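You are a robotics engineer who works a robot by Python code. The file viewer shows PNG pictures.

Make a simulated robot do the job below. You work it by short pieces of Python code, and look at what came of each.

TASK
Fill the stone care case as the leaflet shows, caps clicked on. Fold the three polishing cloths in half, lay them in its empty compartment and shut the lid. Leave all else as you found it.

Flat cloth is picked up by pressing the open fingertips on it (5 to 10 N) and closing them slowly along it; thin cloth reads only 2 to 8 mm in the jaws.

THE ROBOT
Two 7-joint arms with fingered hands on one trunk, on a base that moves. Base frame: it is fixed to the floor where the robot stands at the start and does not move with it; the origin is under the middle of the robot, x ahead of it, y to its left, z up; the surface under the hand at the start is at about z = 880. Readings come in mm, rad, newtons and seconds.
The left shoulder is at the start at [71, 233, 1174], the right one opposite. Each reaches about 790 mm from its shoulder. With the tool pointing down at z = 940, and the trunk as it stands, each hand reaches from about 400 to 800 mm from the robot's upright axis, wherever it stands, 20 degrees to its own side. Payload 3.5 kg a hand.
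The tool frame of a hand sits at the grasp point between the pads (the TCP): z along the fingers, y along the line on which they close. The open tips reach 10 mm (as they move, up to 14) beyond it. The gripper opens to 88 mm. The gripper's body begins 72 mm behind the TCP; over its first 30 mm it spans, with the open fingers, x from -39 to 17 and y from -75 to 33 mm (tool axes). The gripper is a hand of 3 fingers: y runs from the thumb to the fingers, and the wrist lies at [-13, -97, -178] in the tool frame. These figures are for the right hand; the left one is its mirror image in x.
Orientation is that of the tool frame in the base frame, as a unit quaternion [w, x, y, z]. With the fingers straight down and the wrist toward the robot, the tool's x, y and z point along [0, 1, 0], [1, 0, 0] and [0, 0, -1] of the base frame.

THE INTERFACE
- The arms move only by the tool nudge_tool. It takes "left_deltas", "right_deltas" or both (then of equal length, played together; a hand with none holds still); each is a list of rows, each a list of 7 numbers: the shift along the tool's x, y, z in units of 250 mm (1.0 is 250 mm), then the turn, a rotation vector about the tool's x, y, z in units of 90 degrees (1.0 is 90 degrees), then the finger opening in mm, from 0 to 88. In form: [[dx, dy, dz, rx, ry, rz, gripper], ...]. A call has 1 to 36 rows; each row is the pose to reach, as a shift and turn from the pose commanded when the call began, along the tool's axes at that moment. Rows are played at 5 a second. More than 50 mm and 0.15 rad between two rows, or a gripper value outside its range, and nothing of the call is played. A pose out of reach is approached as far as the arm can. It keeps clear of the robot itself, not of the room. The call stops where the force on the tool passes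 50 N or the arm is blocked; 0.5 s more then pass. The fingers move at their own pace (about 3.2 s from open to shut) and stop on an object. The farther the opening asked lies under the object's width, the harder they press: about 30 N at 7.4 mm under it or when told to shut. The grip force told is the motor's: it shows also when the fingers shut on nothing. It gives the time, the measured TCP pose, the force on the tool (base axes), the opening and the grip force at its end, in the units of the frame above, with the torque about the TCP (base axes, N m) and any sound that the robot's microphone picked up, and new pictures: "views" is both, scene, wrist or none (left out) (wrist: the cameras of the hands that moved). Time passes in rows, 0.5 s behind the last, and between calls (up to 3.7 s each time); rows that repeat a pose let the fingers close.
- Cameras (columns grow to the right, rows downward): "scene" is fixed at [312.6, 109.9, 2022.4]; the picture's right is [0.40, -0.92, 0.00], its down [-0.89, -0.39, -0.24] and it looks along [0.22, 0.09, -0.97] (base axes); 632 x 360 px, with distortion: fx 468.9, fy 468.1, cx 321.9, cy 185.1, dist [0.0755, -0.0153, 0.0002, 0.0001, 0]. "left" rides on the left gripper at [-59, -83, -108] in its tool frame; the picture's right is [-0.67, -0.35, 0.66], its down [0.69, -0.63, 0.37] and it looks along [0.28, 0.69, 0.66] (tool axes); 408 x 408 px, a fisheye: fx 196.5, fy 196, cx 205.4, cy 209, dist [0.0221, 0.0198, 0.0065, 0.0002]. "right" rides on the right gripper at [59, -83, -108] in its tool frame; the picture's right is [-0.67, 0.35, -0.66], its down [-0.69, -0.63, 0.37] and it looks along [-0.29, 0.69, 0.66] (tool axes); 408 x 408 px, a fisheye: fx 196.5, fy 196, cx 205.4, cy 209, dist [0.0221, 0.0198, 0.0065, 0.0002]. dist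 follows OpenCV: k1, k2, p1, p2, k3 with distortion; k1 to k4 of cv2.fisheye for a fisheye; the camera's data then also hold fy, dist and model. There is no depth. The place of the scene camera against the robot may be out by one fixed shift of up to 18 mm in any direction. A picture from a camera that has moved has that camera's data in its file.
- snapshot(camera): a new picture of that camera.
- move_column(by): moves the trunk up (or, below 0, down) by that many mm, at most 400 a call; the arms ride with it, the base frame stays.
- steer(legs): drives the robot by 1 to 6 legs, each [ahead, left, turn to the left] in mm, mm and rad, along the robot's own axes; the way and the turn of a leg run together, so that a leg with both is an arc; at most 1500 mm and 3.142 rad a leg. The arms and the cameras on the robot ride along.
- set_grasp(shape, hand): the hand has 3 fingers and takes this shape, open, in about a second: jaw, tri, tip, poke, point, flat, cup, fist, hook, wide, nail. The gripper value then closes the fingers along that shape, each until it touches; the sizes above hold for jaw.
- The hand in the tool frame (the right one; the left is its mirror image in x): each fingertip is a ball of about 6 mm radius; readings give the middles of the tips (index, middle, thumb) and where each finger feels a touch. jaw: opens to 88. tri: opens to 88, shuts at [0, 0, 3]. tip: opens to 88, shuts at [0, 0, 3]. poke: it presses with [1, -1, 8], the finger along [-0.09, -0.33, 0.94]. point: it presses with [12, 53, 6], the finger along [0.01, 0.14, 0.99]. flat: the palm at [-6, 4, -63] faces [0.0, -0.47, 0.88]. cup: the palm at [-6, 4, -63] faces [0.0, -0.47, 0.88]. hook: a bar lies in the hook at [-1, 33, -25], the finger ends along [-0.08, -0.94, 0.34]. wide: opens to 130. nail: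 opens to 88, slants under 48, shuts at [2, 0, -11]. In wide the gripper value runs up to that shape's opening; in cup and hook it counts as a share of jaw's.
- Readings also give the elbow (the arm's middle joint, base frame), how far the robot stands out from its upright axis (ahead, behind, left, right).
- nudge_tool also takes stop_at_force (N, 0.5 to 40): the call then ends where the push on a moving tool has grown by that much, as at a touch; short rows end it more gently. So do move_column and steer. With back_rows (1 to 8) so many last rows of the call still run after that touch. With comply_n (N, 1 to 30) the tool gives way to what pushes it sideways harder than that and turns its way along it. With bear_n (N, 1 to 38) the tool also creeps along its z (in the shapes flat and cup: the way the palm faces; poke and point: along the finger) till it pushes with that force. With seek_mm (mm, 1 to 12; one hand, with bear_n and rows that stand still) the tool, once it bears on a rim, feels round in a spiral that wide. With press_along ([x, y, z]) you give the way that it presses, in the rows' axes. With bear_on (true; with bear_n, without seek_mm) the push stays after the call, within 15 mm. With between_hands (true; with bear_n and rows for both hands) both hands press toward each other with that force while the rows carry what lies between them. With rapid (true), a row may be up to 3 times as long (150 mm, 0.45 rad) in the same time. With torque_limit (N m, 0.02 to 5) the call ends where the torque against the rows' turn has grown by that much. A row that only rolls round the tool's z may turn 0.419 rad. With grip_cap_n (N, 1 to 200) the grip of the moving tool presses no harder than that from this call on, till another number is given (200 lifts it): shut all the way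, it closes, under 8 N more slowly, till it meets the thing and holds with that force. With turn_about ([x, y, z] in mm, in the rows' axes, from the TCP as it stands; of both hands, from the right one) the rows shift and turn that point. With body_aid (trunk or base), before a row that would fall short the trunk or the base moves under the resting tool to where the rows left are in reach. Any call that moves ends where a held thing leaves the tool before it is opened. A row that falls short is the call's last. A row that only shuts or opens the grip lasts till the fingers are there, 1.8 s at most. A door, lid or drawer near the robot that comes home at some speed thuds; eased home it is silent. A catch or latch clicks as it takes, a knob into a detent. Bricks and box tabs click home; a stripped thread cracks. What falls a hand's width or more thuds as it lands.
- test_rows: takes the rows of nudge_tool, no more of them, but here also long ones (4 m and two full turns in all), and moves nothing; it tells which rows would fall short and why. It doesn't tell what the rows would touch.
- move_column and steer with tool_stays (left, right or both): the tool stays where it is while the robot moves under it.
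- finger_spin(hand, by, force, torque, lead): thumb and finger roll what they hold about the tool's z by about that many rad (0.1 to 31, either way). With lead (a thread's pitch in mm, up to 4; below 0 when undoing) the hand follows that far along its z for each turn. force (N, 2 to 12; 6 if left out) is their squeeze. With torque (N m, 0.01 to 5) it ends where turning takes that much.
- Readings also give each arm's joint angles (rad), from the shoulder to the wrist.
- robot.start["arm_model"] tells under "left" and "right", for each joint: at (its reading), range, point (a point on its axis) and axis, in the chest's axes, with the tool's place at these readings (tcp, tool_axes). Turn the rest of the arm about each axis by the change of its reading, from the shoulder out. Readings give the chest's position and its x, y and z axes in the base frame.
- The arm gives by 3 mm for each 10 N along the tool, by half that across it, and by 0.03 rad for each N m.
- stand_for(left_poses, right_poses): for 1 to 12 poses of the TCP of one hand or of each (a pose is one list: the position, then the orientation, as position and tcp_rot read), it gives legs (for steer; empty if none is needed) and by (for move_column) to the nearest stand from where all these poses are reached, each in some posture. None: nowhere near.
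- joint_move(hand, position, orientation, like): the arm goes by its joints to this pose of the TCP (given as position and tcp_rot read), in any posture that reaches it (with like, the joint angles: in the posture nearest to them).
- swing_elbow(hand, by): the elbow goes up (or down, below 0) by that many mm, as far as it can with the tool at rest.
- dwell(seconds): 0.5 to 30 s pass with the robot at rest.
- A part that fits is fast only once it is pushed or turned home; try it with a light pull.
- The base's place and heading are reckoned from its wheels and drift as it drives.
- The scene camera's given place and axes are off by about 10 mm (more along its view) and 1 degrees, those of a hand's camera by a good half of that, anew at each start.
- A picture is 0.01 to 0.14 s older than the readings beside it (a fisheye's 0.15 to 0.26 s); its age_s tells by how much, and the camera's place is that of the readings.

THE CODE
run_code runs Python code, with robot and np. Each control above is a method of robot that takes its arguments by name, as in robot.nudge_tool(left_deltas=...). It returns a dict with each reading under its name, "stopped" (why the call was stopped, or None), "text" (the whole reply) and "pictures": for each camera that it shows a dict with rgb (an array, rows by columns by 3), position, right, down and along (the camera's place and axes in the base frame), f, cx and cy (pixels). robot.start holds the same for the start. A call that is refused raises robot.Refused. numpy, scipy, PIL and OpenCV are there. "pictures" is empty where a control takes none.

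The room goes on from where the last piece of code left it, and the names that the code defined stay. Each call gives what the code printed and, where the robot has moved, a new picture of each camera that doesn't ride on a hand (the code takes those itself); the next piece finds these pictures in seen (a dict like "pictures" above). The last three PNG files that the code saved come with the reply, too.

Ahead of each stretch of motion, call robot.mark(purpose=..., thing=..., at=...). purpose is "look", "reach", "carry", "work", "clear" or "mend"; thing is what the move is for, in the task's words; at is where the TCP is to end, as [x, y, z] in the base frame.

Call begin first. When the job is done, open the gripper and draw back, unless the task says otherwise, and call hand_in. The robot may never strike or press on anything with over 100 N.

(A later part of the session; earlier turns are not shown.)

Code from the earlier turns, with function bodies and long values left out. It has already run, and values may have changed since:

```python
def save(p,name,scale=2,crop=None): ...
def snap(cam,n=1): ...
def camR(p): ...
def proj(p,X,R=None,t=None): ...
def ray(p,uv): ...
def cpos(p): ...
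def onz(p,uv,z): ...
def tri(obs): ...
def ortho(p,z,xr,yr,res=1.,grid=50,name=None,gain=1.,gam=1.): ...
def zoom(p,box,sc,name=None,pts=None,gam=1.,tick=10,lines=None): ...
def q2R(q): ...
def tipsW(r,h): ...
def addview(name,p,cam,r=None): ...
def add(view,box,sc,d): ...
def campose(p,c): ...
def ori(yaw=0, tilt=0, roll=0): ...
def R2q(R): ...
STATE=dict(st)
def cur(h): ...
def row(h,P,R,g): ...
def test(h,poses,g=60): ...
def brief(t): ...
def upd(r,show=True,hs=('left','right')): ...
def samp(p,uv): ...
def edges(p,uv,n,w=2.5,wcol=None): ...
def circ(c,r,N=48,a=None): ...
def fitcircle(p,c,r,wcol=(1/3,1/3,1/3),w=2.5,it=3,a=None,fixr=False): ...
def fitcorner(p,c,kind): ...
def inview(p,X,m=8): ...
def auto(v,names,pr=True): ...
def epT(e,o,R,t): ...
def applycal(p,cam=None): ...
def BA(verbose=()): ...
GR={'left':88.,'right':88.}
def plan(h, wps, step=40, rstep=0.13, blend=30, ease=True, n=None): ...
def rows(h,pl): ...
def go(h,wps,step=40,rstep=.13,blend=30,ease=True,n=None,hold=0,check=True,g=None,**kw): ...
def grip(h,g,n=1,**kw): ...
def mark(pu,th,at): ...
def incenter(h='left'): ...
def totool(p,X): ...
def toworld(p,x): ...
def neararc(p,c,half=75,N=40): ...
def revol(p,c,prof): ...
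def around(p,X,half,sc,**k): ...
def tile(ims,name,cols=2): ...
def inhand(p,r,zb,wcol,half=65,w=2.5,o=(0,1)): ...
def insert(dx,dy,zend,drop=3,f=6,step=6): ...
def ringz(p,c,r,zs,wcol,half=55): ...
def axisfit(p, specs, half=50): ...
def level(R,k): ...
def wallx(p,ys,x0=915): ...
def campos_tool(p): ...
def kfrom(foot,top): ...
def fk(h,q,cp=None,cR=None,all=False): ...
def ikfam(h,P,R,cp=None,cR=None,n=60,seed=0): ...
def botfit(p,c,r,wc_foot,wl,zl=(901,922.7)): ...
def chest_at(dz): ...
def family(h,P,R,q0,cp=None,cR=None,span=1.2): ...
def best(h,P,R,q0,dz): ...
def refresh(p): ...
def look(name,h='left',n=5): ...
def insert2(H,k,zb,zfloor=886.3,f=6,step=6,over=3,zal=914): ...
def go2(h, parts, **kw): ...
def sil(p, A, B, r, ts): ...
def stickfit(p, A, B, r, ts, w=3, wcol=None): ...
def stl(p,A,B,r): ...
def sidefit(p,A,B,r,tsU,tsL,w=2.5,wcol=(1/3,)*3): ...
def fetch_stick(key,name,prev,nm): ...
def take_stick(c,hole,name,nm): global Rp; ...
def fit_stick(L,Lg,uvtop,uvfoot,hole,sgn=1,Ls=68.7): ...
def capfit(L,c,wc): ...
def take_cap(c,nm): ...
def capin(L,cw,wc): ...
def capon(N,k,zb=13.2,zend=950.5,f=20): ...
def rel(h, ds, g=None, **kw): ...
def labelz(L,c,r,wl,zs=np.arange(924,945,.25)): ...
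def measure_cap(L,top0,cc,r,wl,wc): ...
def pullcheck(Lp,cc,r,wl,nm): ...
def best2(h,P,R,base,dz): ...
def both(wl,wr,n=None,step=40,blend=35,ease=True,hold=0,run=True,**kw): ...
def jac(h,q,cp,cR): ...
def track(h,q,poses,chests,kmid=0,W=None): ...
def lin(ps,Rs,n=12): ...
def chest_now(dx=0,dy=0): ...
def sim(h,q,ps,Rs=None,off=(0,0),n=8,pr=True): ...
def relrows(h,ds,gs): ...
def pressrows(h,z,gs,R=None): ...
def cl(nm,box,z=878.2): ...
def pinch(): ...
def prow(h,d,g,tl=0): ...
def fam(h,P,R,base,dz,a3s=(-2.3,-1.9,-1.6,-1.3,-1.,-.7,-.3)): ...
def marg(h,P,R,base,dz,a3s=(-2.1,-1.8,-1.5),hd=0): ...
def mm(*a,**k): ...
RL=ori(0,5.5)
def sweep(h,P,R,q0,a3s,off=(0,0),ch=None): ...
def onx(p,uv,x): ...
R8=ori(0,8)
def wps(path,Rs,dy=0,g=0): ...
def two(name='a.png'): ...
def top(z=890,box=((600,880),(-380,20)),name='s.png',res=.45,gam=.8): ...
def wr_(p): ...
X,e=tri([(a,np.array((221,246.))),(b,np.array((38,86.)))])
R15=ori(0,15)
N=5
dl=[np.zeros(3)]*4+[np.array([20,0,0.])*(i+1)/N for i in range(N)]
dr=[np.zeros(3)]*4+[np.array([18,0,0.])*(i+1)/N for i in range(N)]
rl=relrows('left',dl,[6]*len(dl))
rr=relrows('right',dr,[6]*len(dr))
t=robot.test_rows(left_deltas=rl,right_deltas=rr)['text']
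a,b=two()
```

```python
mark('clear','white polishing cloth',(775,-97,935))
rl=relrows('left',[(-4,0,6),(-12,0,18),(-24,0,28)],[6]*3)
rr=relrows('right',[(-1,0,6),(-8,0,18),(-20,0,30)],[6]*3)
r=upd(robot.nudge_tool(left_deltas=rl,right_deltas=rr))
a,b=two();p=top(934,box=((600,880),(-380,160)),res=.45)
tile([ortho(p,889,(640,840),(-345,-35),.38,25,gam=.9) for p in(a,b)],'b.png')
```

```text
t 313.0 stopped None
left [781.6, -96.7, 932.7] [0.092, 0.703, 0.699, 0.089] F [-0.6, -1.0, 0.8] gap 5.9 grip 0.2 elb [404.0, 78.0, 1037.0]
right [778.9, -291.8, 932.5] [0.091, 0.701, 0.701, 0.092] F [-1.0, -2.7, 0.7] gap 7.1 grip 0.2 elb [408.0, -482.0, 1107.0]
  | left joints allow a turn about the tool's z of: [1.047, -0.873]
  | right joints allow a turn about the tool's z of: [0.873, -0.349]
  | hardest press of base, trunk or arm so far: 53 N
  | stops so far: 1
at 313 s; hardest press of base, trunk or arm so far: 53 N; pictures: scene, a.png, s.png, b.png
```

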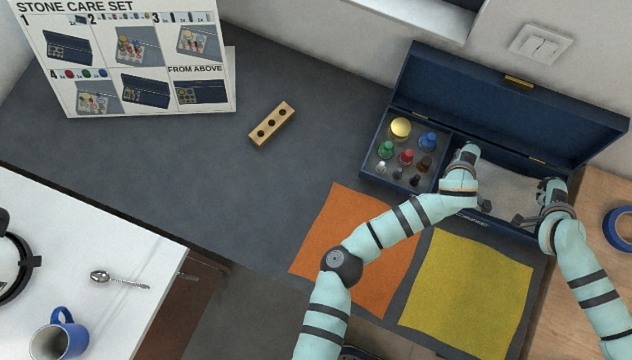

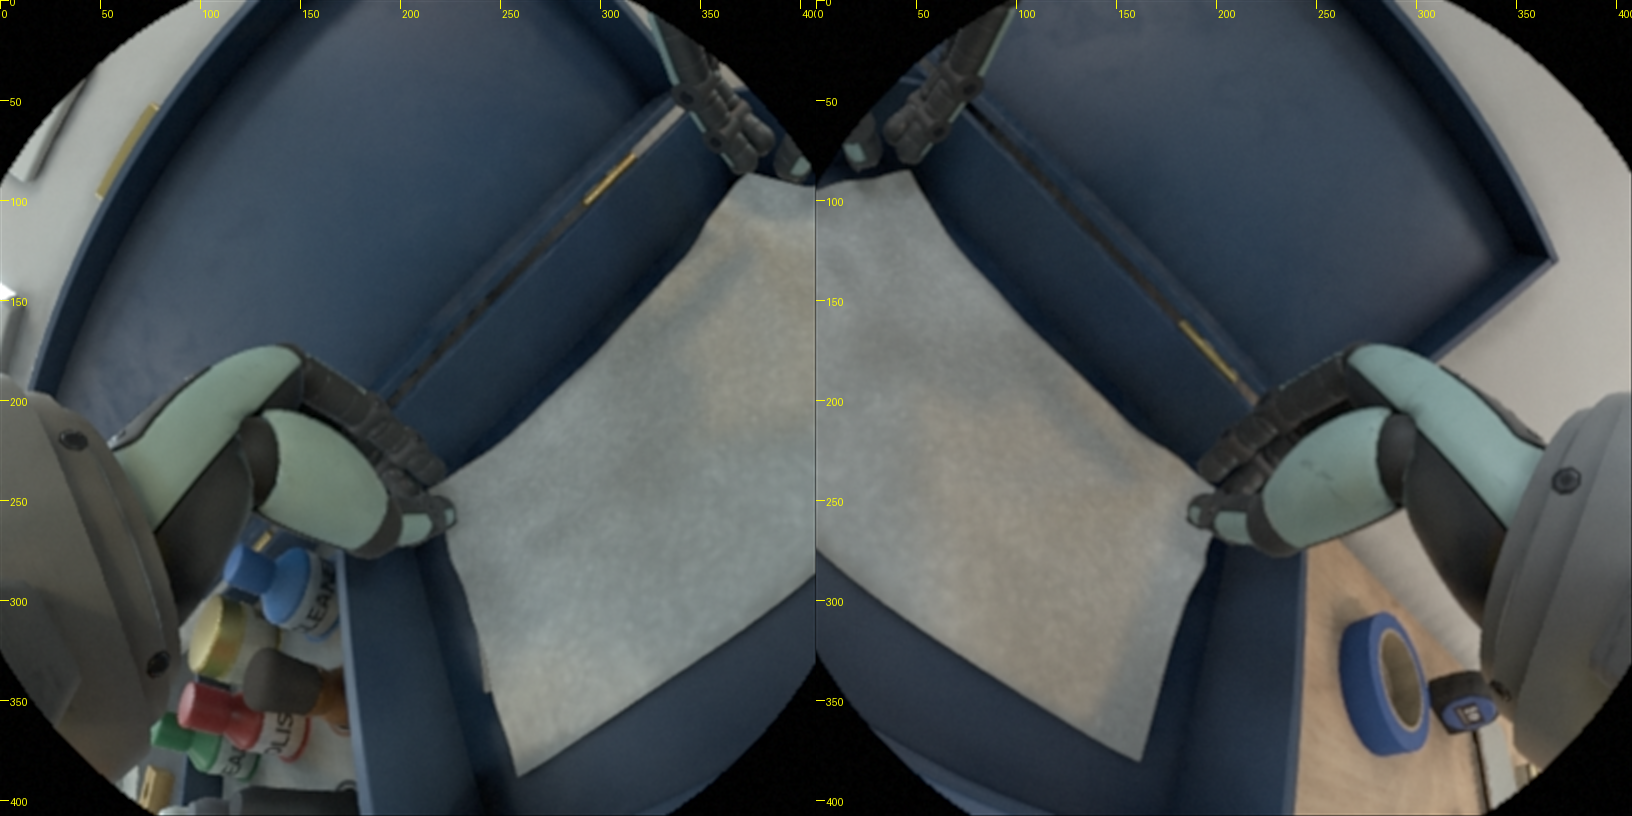

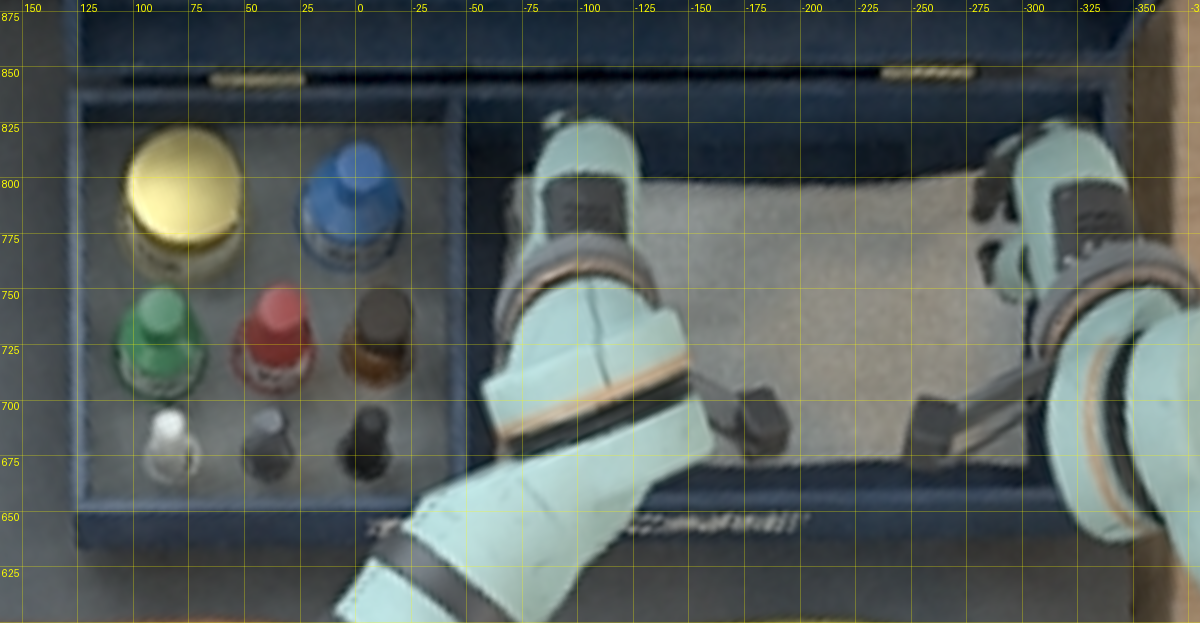

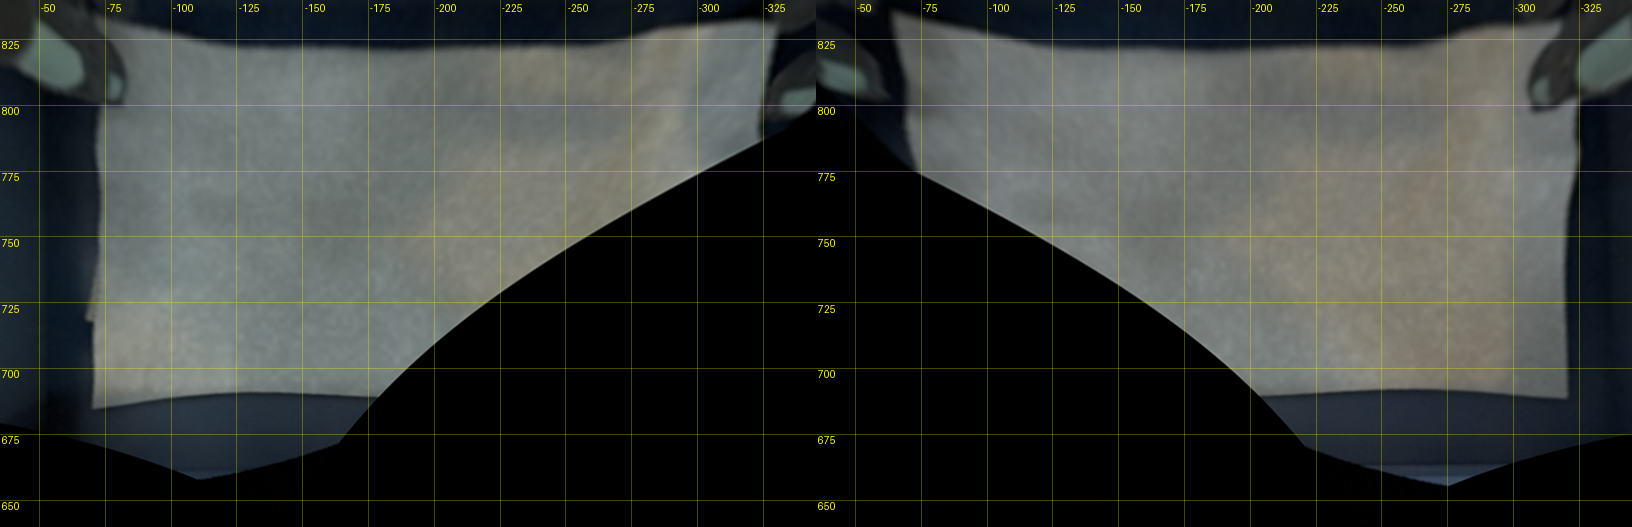

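```python
mark('mend','white polishing cloth',(792,-95,905))
r=both([((770,-94,922),R15,6),((770,-94,909),R15,6)],[((778,-292,922),R15,6),((778,-292,908),R15,6)],n=3,blend=6)
N=5
dl=[np.zeros(3)]*4+[np.array([22,0,0.])*(i+1)/N for i in range(N)]
dr=[np.zeros(3)]*4+[np.array([10,0,0.])*(i+1)/N for i in range(N)]
rl=relrows('left',dl,[6]*len(dl));rr=relrows('right',dr,[6]*len(dr))
r=upd(robot.nudge_tool(left_deltas=rl,right_deltas=rr,bear_n=4))
a,b=two()
tile([ortho(p,889,(640,840),(-345,-35),.38,25,gam=.9) for p in(a,b)],'b.png')
```

```text
t 314.1 stopped None
left [769.5, -93.4, 909.0] [0.092, 0.701, 0.701, 0.092] F [-1.7, -1.3, 1.3] gap 5.9 grip 0.1 elb [397.0, 90.0, 1018.0]
right [777.4, -291.8, 908.4] [0.091, 0.701, 0.701, 0.092] F [-0.8, -3.4, -0.2] gap 7.1 grip 0.0 elb [408.0, -481.0, 1094.0]
  | left joints allow a turn about the tool's z of: [1.047, -1.047]
  | right joints allow a turn about the tool's z of: [0.873, -0.349]
  | hardest press of base, trunk or arm so far: 53 N
  | stops so far: 1
t 316.4 stopped None
left [793.3, -94.1, 904.9] [0.092, 0.701, 0.701, 0.092] F [-0.4, -0.9, 0.2] gap 5.9 grip 0.0 elb [404.0, 66.0, 1029.0]
right [788.9, -291.6, 903.8] [0.091, 0.7, 0.702, 0.092] F [-2.5, -3.7, 0.7] gap 4.6 grip 0.0 elb [410.0, -467.0, 1089.0]
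  | left joints allow a turn about the tool's z of: [0.873, -0.698]
  | right joints allow a turn about the tool's z of: [0.698, -0.349]
  | hardest press of base, trunk or arm so far: 53 N
  | stops so far: 1
at 317 s; hardest press of base, trunk or arm so far: 53 N; pictures: scene, a.png, b.png
```

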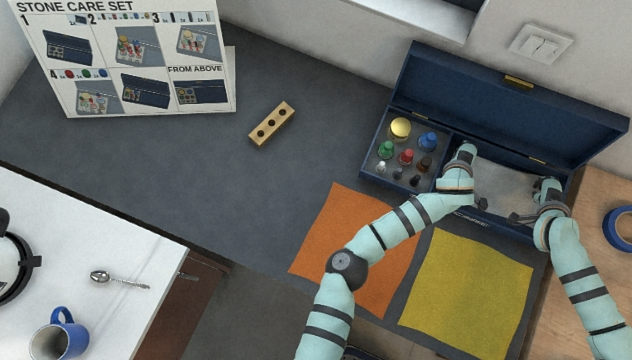

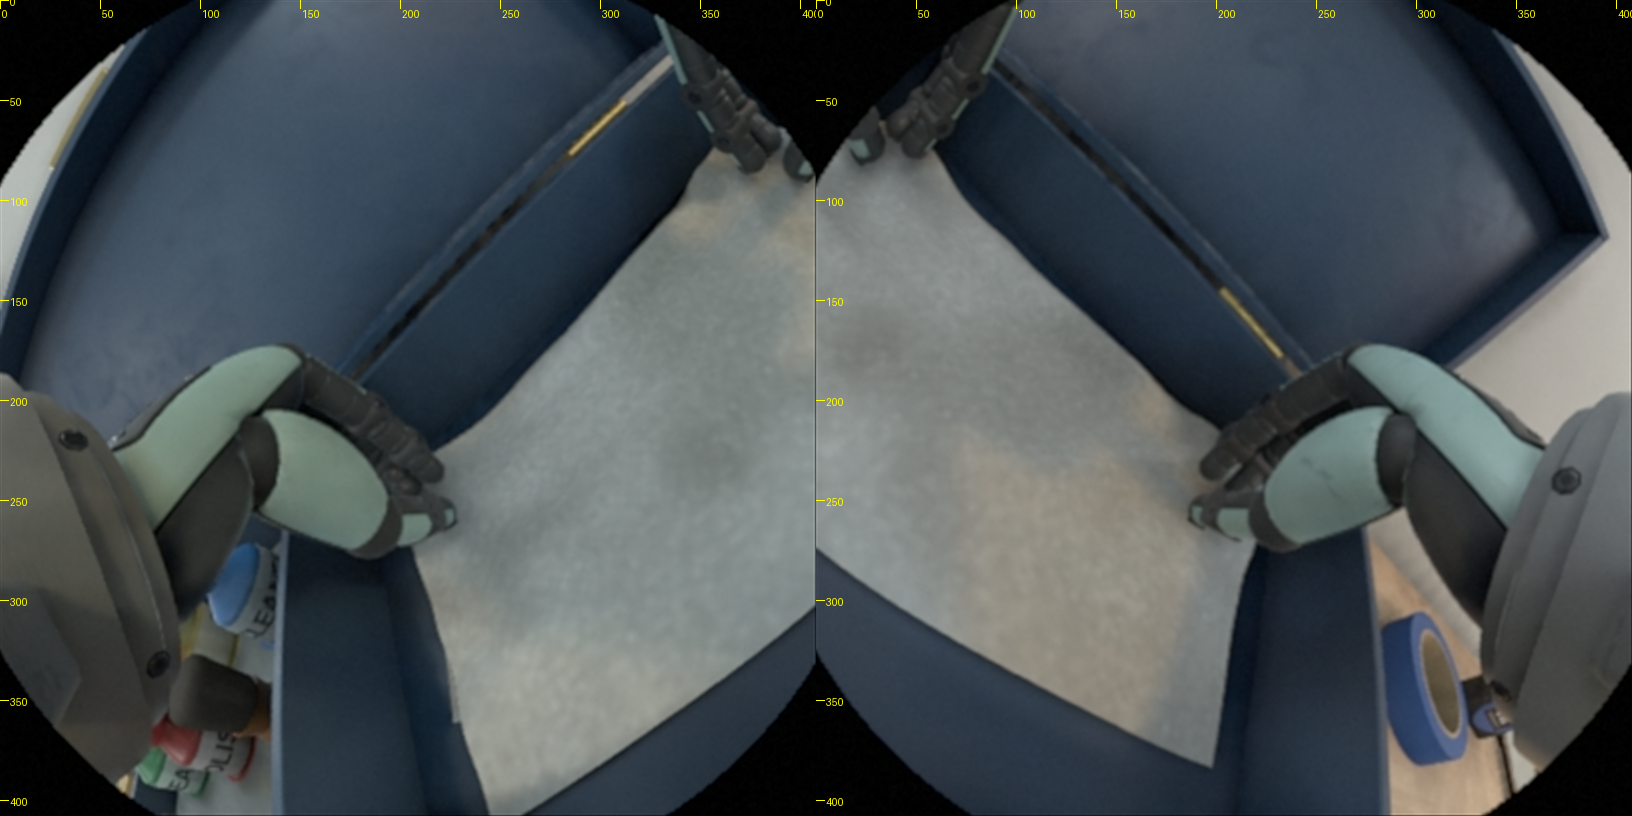

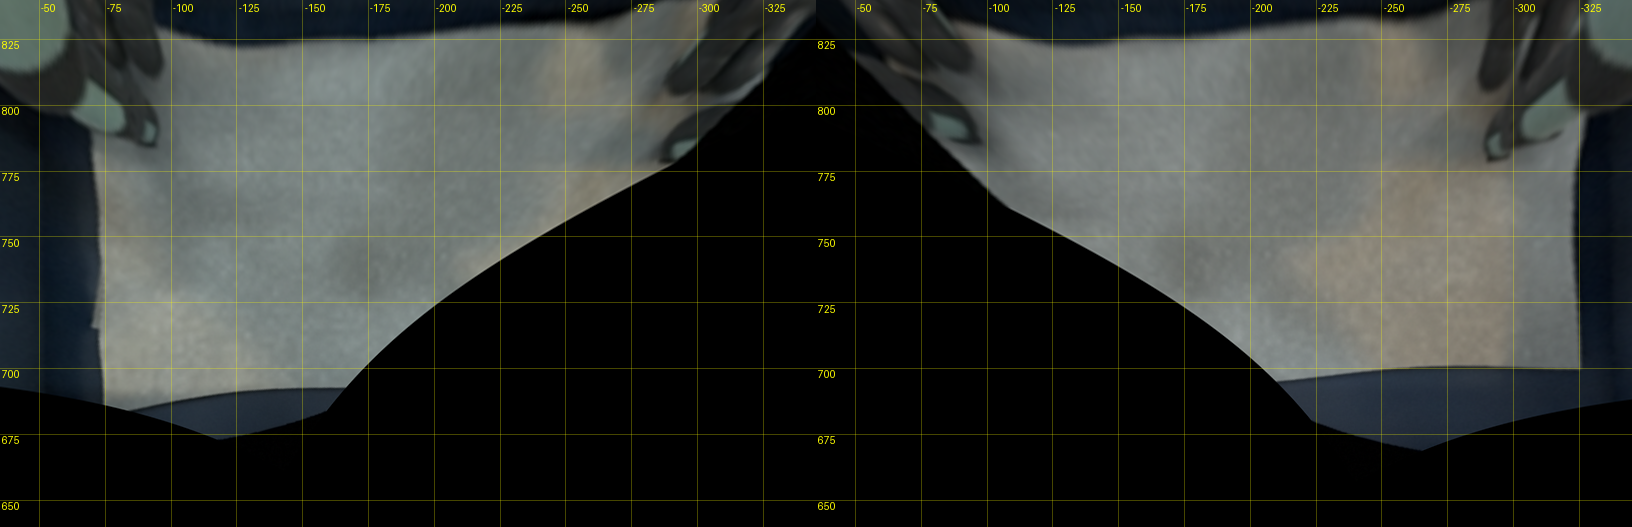

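```python
Ro=ori(-2.8,5.5)
pl,_=cur('left');pr,_=cur('right')
oL=[(785,-94,950),(740,-94,1000),(600,-70,1000),(490,145,950),(480,160,900)]
oR=[(781,-292,950),(736,-292,1000),(596,-270,1000),(482,-55,950),(471,-40,900)]
RO=[R15,ori(0,12),R8,Ro,Ro]
print(STATE['left_joint angles'],STATE['right_joint angles'])
ql=sim('left',np.array(STATE['left_joint angles']),[pl]+oL,[R15]+RO)
qr=sim('right',np.array(STATE['right_joint angles']),[pr]+oR,[R15]+RO)
bk=[(485,160,900),(490,150,1030),(565,-96,1035),(660,-96,1022),(712,-96,975),(788,-96,910)]
sim('left',ql,bk,[Ro]*2+[RL]*4)
r=both(wps(oL,RO,0,58),wps(oR,RO,0,58),step=40,blend=50,run=False)
```

```text
[1.447, 0.456, -0.805, 0.911, 0.826, -1.162, 1.091] [1.669, 0.548, -1.386, 0.918, -2.543, 0.97, -2.346]
  left 0 min elbow z 991.0 margin 0.26 end [0.17, 1.24, 0.16, 2.25, 1.37, -1.49, 1.05] [133. 326. 991.]
  left 0.5 min elbow z 967.0 margin 0.26 end [0.2, 1.15, 0.19, 2.25, 1.39, -1.58, 1.03] [137. 317. 967.]
  left 1.5 min elbow z 983.0 margin 0.26 end [0.16, 1.3, 0.14, 2.25, 1.36, -1.42, 1.07] [ 132.  331. 1007.]
  right 0 min elbow z 1089.0 margin 0.15 end [2.0, 0.14, -1.54, 1.57, -2.71, 1.86, -1.76] [ 391. -321. 1147.]
  right 0.5 min elbow z 1090.0 margin 0.33 end [2.15, 0.13, -1.69, 1.57, -2.47, 1.65, -1.59] [ 378. -308. 1187.]
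  right 1.5 min elbow z 1092.0 margin 0.35 end [2.26, 0.11, -1.79, 1.56, -2.31, 1.5, -1.48] [ 363. -295. 1212.]
  left 0 min elbow z 979.0 margin 0.28 end [1.57, 0.39, -0.83, 0.66, 1.07, -1.22, 0.94] [ 413.   34. 1060.]
  left 0.5 min elbow z 981.0 margin 0.28 end [1.57, 0.38, -0.8, 0.66, 1.04, -1.23, 0.93] [ 413.   33. 1058.]
  left 1.5 min elbow z 985.0 margin 0.28 end [1.54, 0.35, -0.69, 0.65, 0.96, -1.26, 0.91] [ 412.   29. 1052.]
NOT RUN: every row is in reach
left fingertips at the last pose, as now bent (base frame): [[490.0, 155.0, 896.0], [490.0, 169.0, 897.0], [471.0, 161.0, 896.0]]
right fingertips at the last pose, as now bent (base frame): [[482.0, -35.0, 895.0], [481.0, -50.0, 895.0], [464.0, -39.0, 894.0]]
at 317 s; hardest press of base, trunk or arm so far: 53 N; pictures: scene
```

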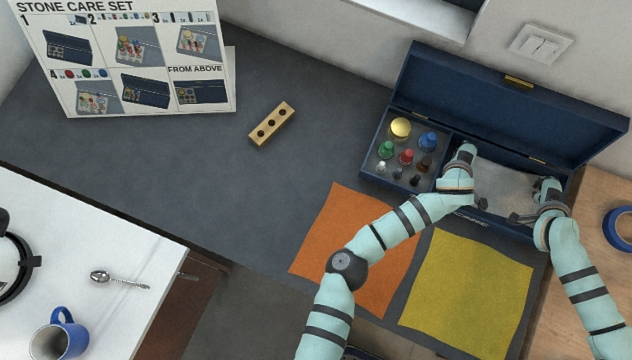

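```python
mark('reach','orange polishing cloth',(480,160,898))
G=[6,14,58,58,58]
oL[-1]=(480,160,898);oR[-1]=(471,-40,898)
r=both([(np.array(p,float),R,g) for p,R,g in zip(oL,RO,G)],[(np.array(p,float),R,g) for p,R,g in zip(oR,RO,G)],step=36,blend=45)
print(STATE['left_joint angles'],STATE['right_joint angles'])
a,b=cl('x',((330,640),(-100,220)))
print(cur('left')[0].round(1).tolist(),cur('right')[0].round(1).tolist())
p=top(892,box=((600,880),(-380,20)))
```

```text
t 321.2 stopped None
left [480.7, 160.5, 897.2] [0.036, 0.724, 0.688, 0.033] F [-1.3, -0.7, -0.3] gap 58.4 grip 0.0 elb [132.0, 325.0, 987.0]
right [472.4, -40.2, 895.3] [0.036, 0.723, 0.689, 0.032] F [-2.8, -2.4, 1.9] gap 57.1 grip 0.0 elb [382.0, -314.0, 1174.0]
  | left joints allow a turn about the tool's z of: [2.269, -1.047]
  | right joints allow a turn about the tool's z of: [0.175, -1.396]
  | hardest press of base, trunk or arm so far: 53 N
  | stops so far: 1
[0.173, 1.23, 0.164, 2.253, 1.374, -1.496, 1.056] [2.103, 0.138, -1.649, 1.574, -2.548, 1.717, -1.635]
[480.7, 160.2, 897.1] [472.4, -40.3, 895.3]
at 321 s; hardest press of base, trunk or arm so far: 53 N; pictures: scene, a.png, b.png, s.png
```

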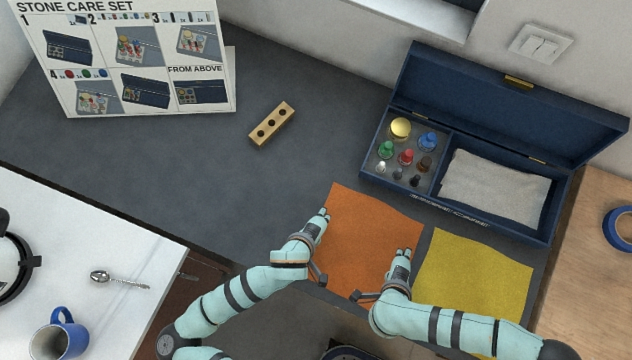

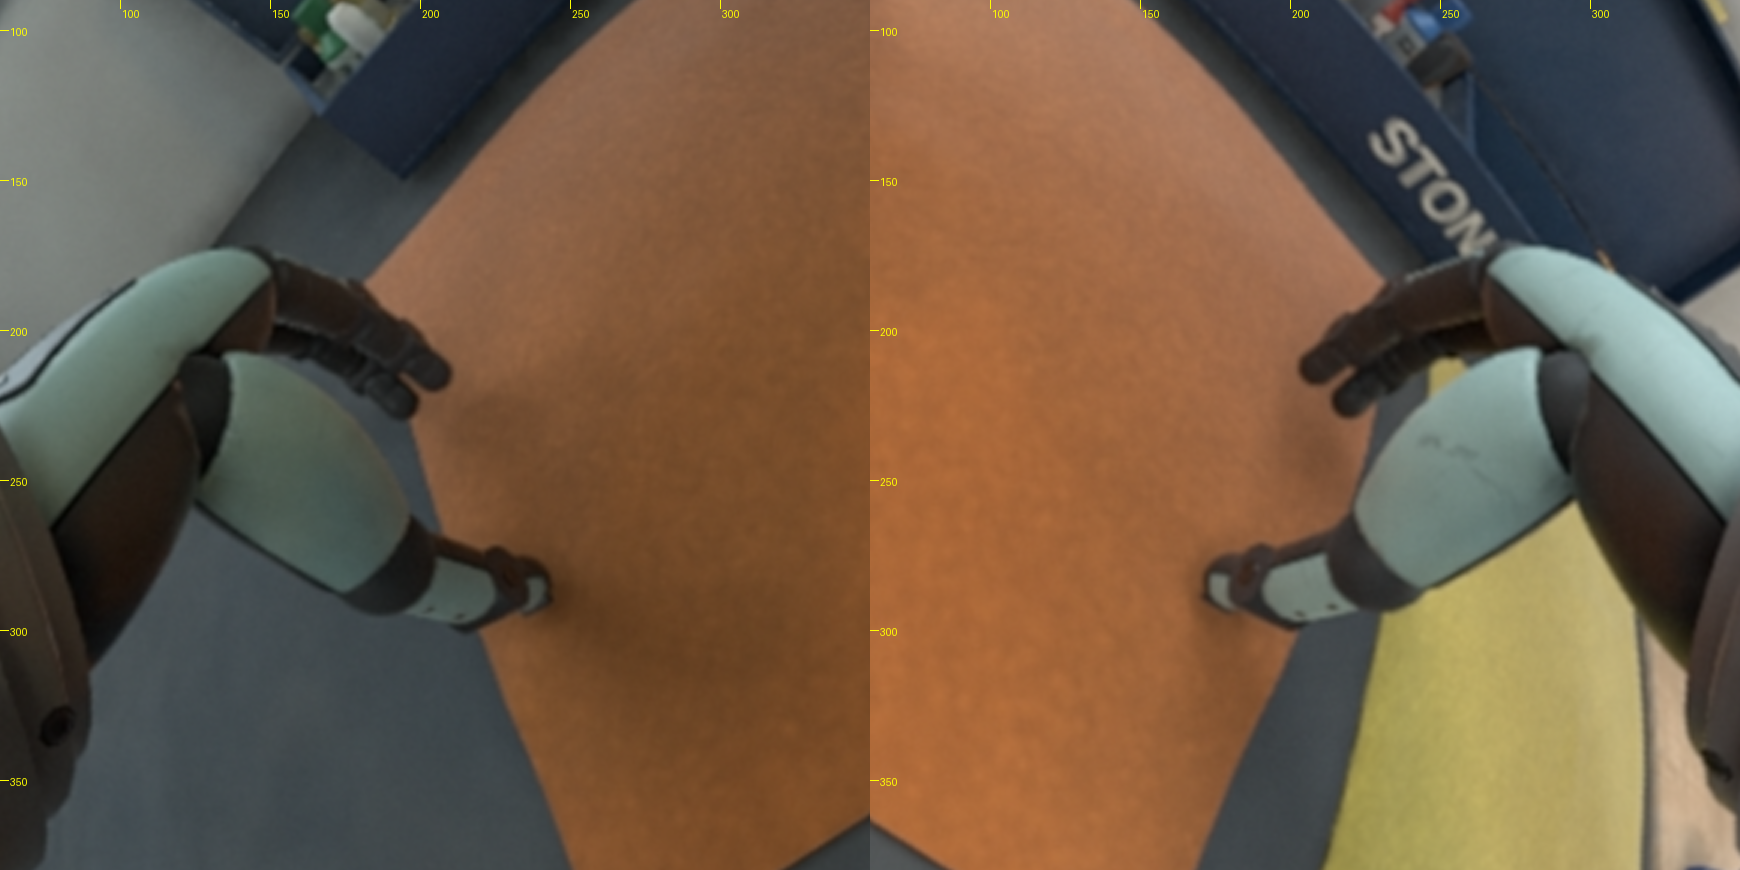

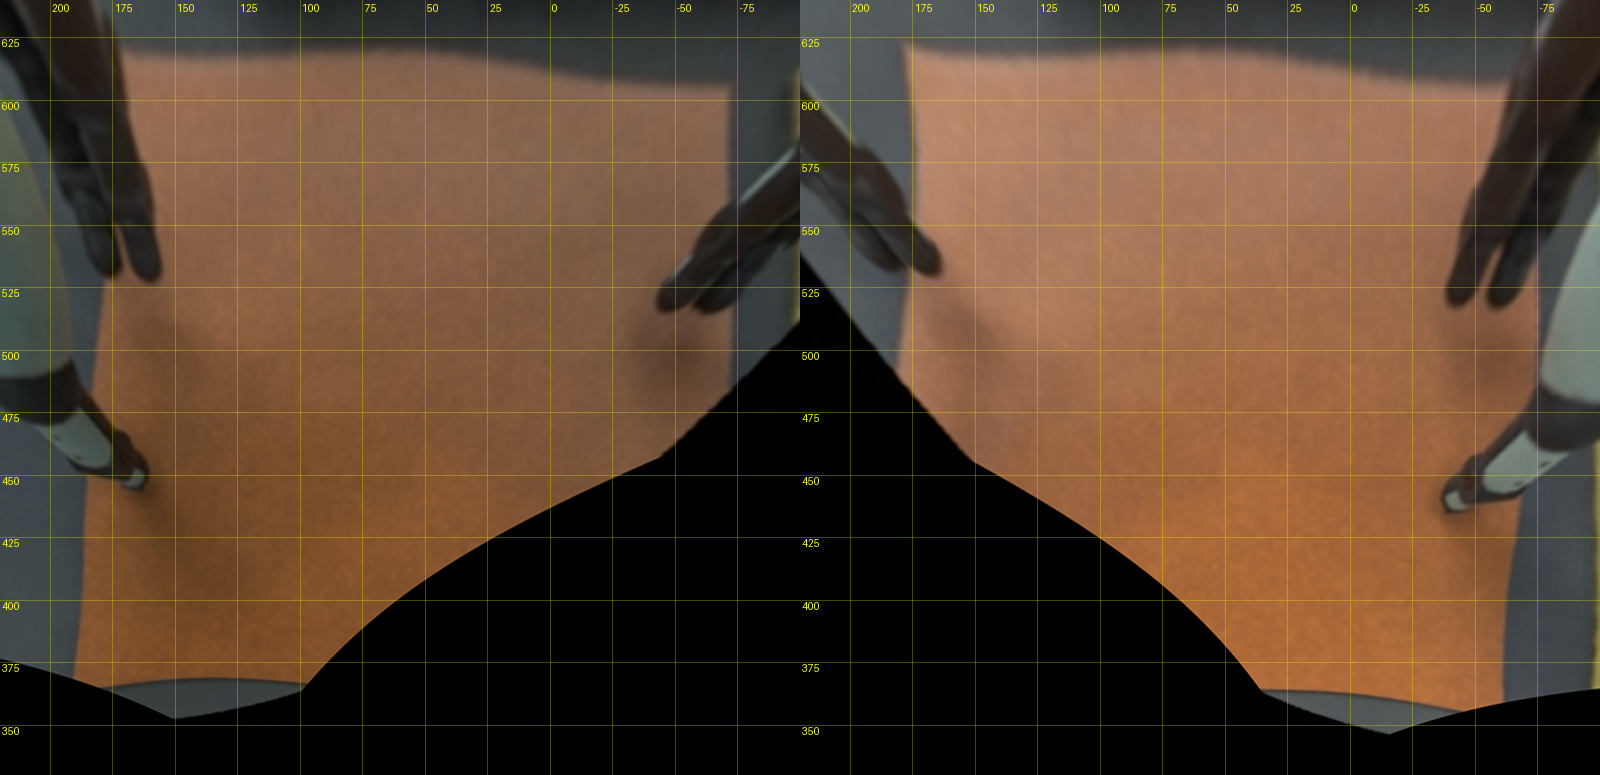

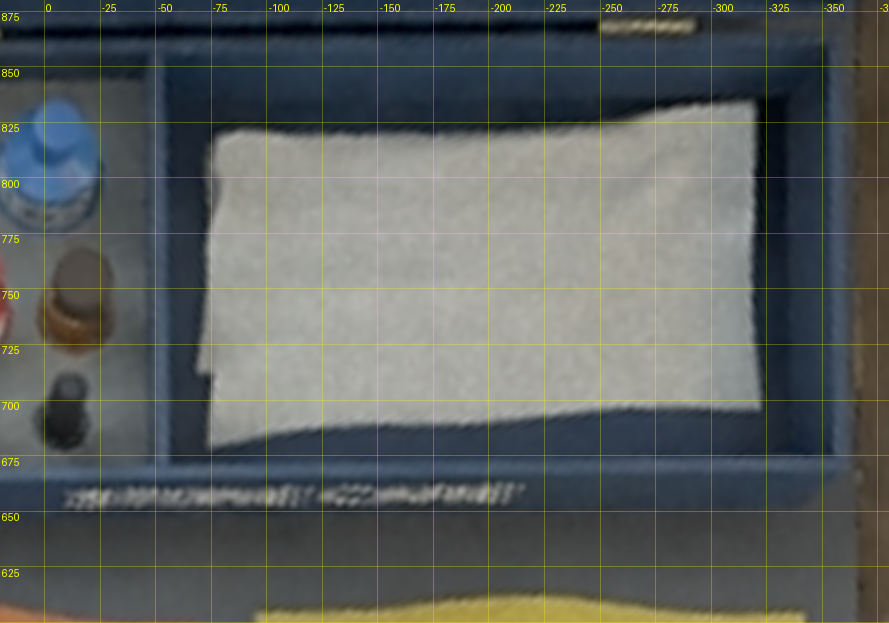

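```python
def raise_fold(pre,push,yaw):
    u=np.array([np.cos(np.radians(yaw)),np.sin(np.radians(yaw)),0])
    sq=[58]*5+[53,49,45,41,37,33,29,25,21,17,17]
    fr=np.r_[[0]*5,np.linspace(.1,1,10),1]
    out={}
    for h,p0,p1 in zip(('left','right'),pre,push):
        out[h+'_deltas']=relrows(h,[u*(p0+p1*f)-[0,0,f*1.] for f in fr],sq)
    t=robot.test_rows(**out)['text']
    if not t.startswith('every row'): print('NOT RUN',t);return
    r=upd(robot.nudge_tool(**out,bear_n=6));GR['left']=GR['right']=17
    print({k:v for k,v in r.items() if 'fingertips' in k});return r
mark('work','orange polishing cloth',(501,159,891))
r=raise_fold((4,2),(16,16),-2.8)
a,b=cl('x',((330,640),(-100,220)))
print(cur('left')[0].round(1).tolist(),cur('right')[0].round(1).tolist())
```

```text
t 324.9 stopped None
left [501.9, 160.2, 891.0] [0.036, 0.724, 0.688, 0.032] F [-1.3, -0.4, 1.5] gap 16.2 grip 20.7 elb [150.0, 321.0, 983.0]
right [491.9, -40.7, 891.0] [0.036, 0.723, 0.689, 0.032] F [0.5, -2.8, 4.1] gap 15.5 grip 0.0 elb [384.0, -316.0, 1168.0]
  | left joints allow a turn about the tool's z of: [2.269, -1.047]
  | right joints allow a turn about the tool's z of: [0.175, -1.222]
  | hardest press of base, trunk or arm so far: 53 N
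  | stops so far: 1
{'left_fingertips': [[-4.9, 1.8, -1.0], [9.0, 3.2, -2.1], [-0.6, -1.5, -3.3]], 'right_fingertips': [[4.5, 10.7, 2.5], [-10.7, 13.4, 3.6], [0.9, -8.8, 0.7]]}
[501.4, 159.9, 891.8] [491.6, -41.1, 892.8]
at 326 s; hardest press of base, trunk or arm so far: 53 N; pictures: scene, a.png, b.png
```

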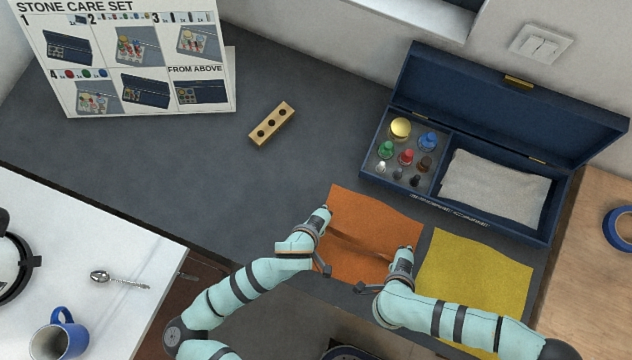

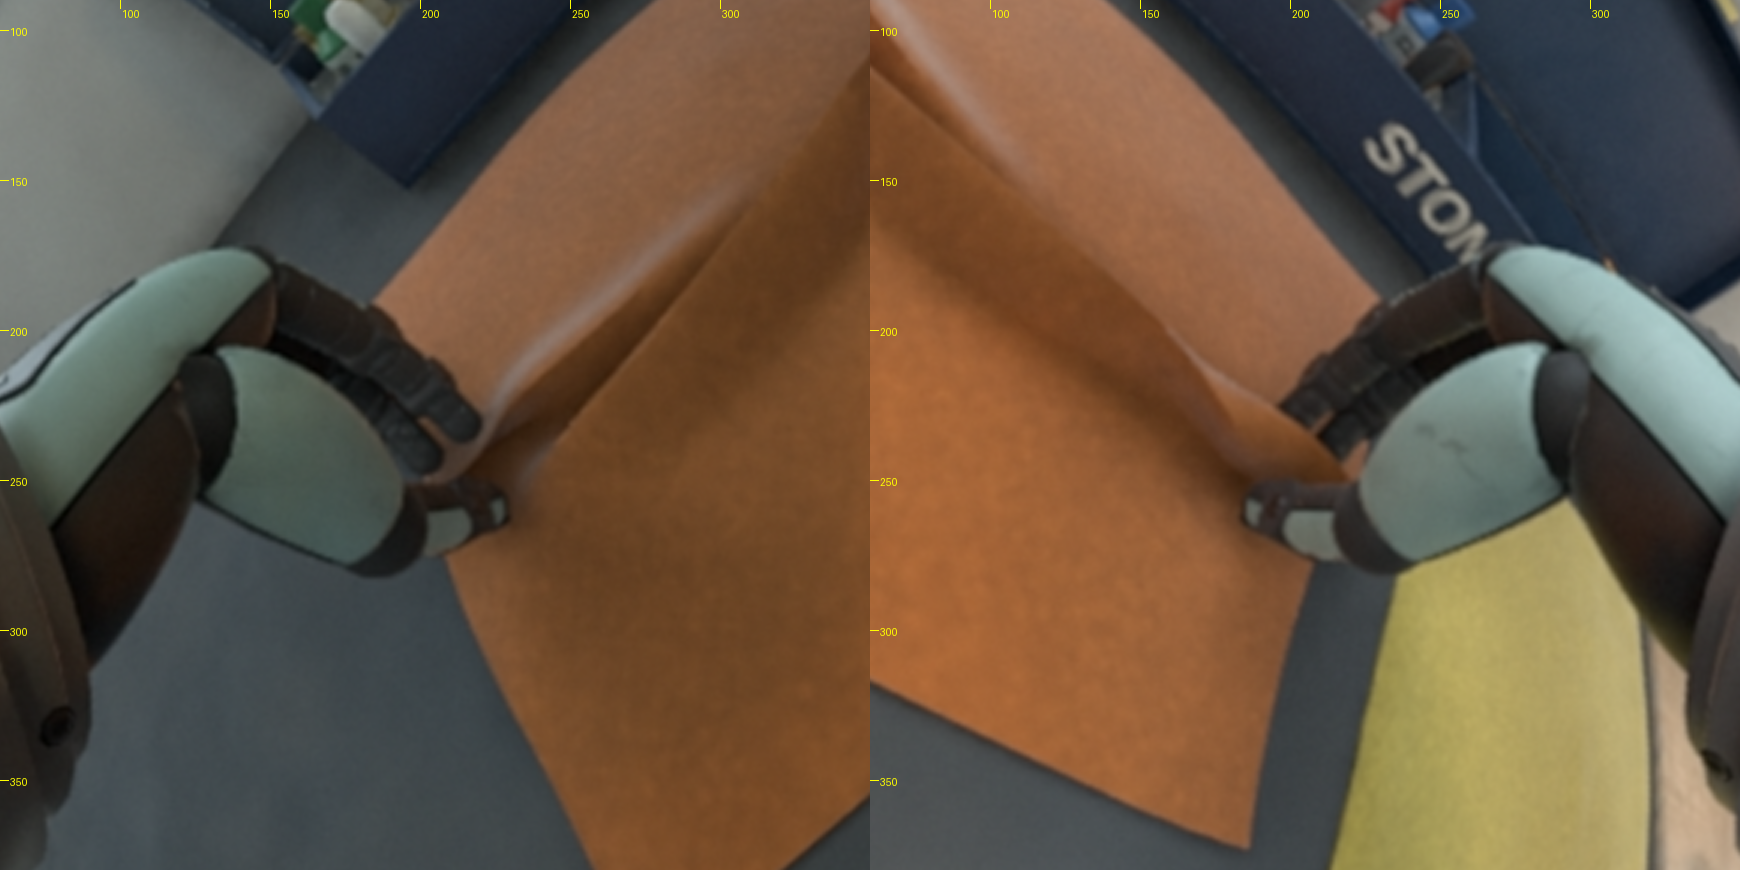

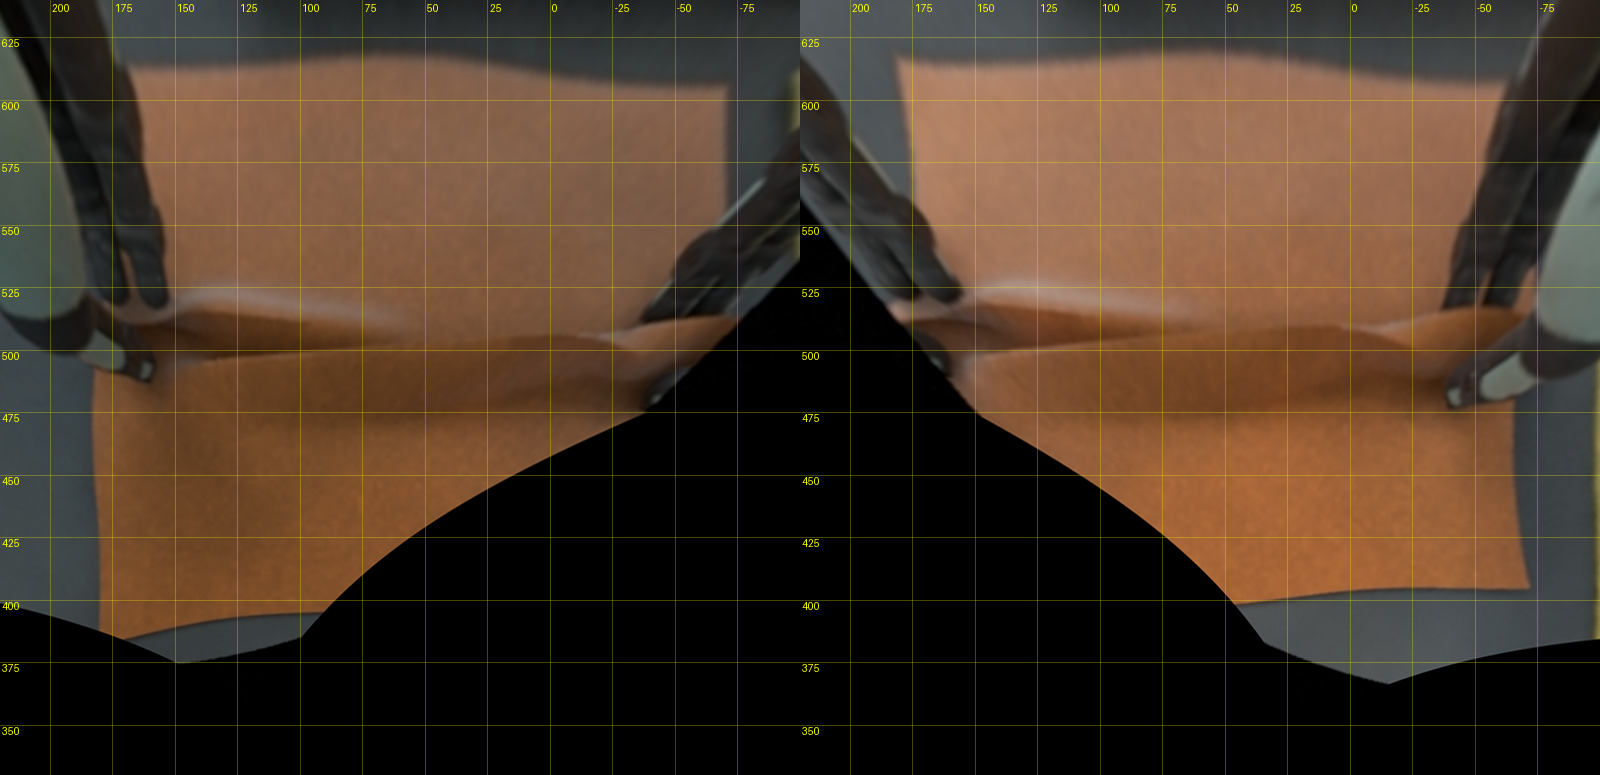

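```python
mark('mend','orange polishing cloth',(501,160,891))
pl,_=cur('left')
r=go('left',[(pl+[0,0,13],None,18),((499,160,905),Ro,45),((499,160,893.5),Ro,45)],n=6,blend=3,ease=False,hold=0)
u=np.array([1,-.05,0])
sq=[45]*4+[41,37,33,29,25,21,17,17]
fr=np.r_[[0]*4,np.linspace(1/7,1,7),1]
r=upd(robot.nudge_tool(left_deltas=relrows('left',[u*(2*f)-[0,0,f*.7] for f in fr],sq),bear_n=6));GR['left']=17
print({k:v for k,v in r.items() if 'fingertips' in k})
a,b=cl('x',((330,640),(-100,220)))
print(cur('left')[0].round(1).tolist(),cur('right')[0].round(1).tolist())
```

```text
t 326.9 stopped stopped in row 1 (left hand): the held thing left the tool; the commanded pose is now the measured one
left [501.2, 159.6, 895.1] [0.036, 0.724, 0.688, 0.033] F [-1.0, -0.8, 1.2] gap 18.3 grip 0.0 elb [150.0, 322.0, 985.0]
  | left joints allow a turn about the tool's z of: [2.269, -1.047]
  | hardest press of base, trunk or arm so far: 53 N
  | stops so far: 1
  | stopped in row 1 (left hand): the held thing left the tool; the commanded pose is now the measured one
t 331.6 stopped None
left [503.4, 159.4, 889.7] [0.037, 0.724, 0.688, 0.033] F [0.3, -1.6, 6.3] gap 11.3 grip 1.1 elb [151.0, 320.0, 981.0]
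right [491.8, -41.1, 893.0] [0.036, 0.723, 0.689, 0.032] F [-2.3, -0.3, 1.9] gap 18.7 grip 0.0 elb [384.0, -316.0, 1169.0]
  | left joints allow a turn about the tool's z of: [2.269, -1.222]
  | hardest press of base, trunk or arm so far: 53 N
  | stops so far: 1
{'left_fingertips': [[-5.3, 8.6, 2.5], [9.6, 9.7, 3.0], [-0.7, -6.7, 0.0]], 'right_fingertips': [[5.7, 14.9, 2.6], [-10.1, 13.8, 2.8], [0.6, -15.0, 1.3]]}
[503.3, 159.2, 889.6] [491.8, -41.3, 893.0]
at 332 s; hardest press of base, trunk or arm so far: 53 N; pictures: scene, a.png, b.png
```

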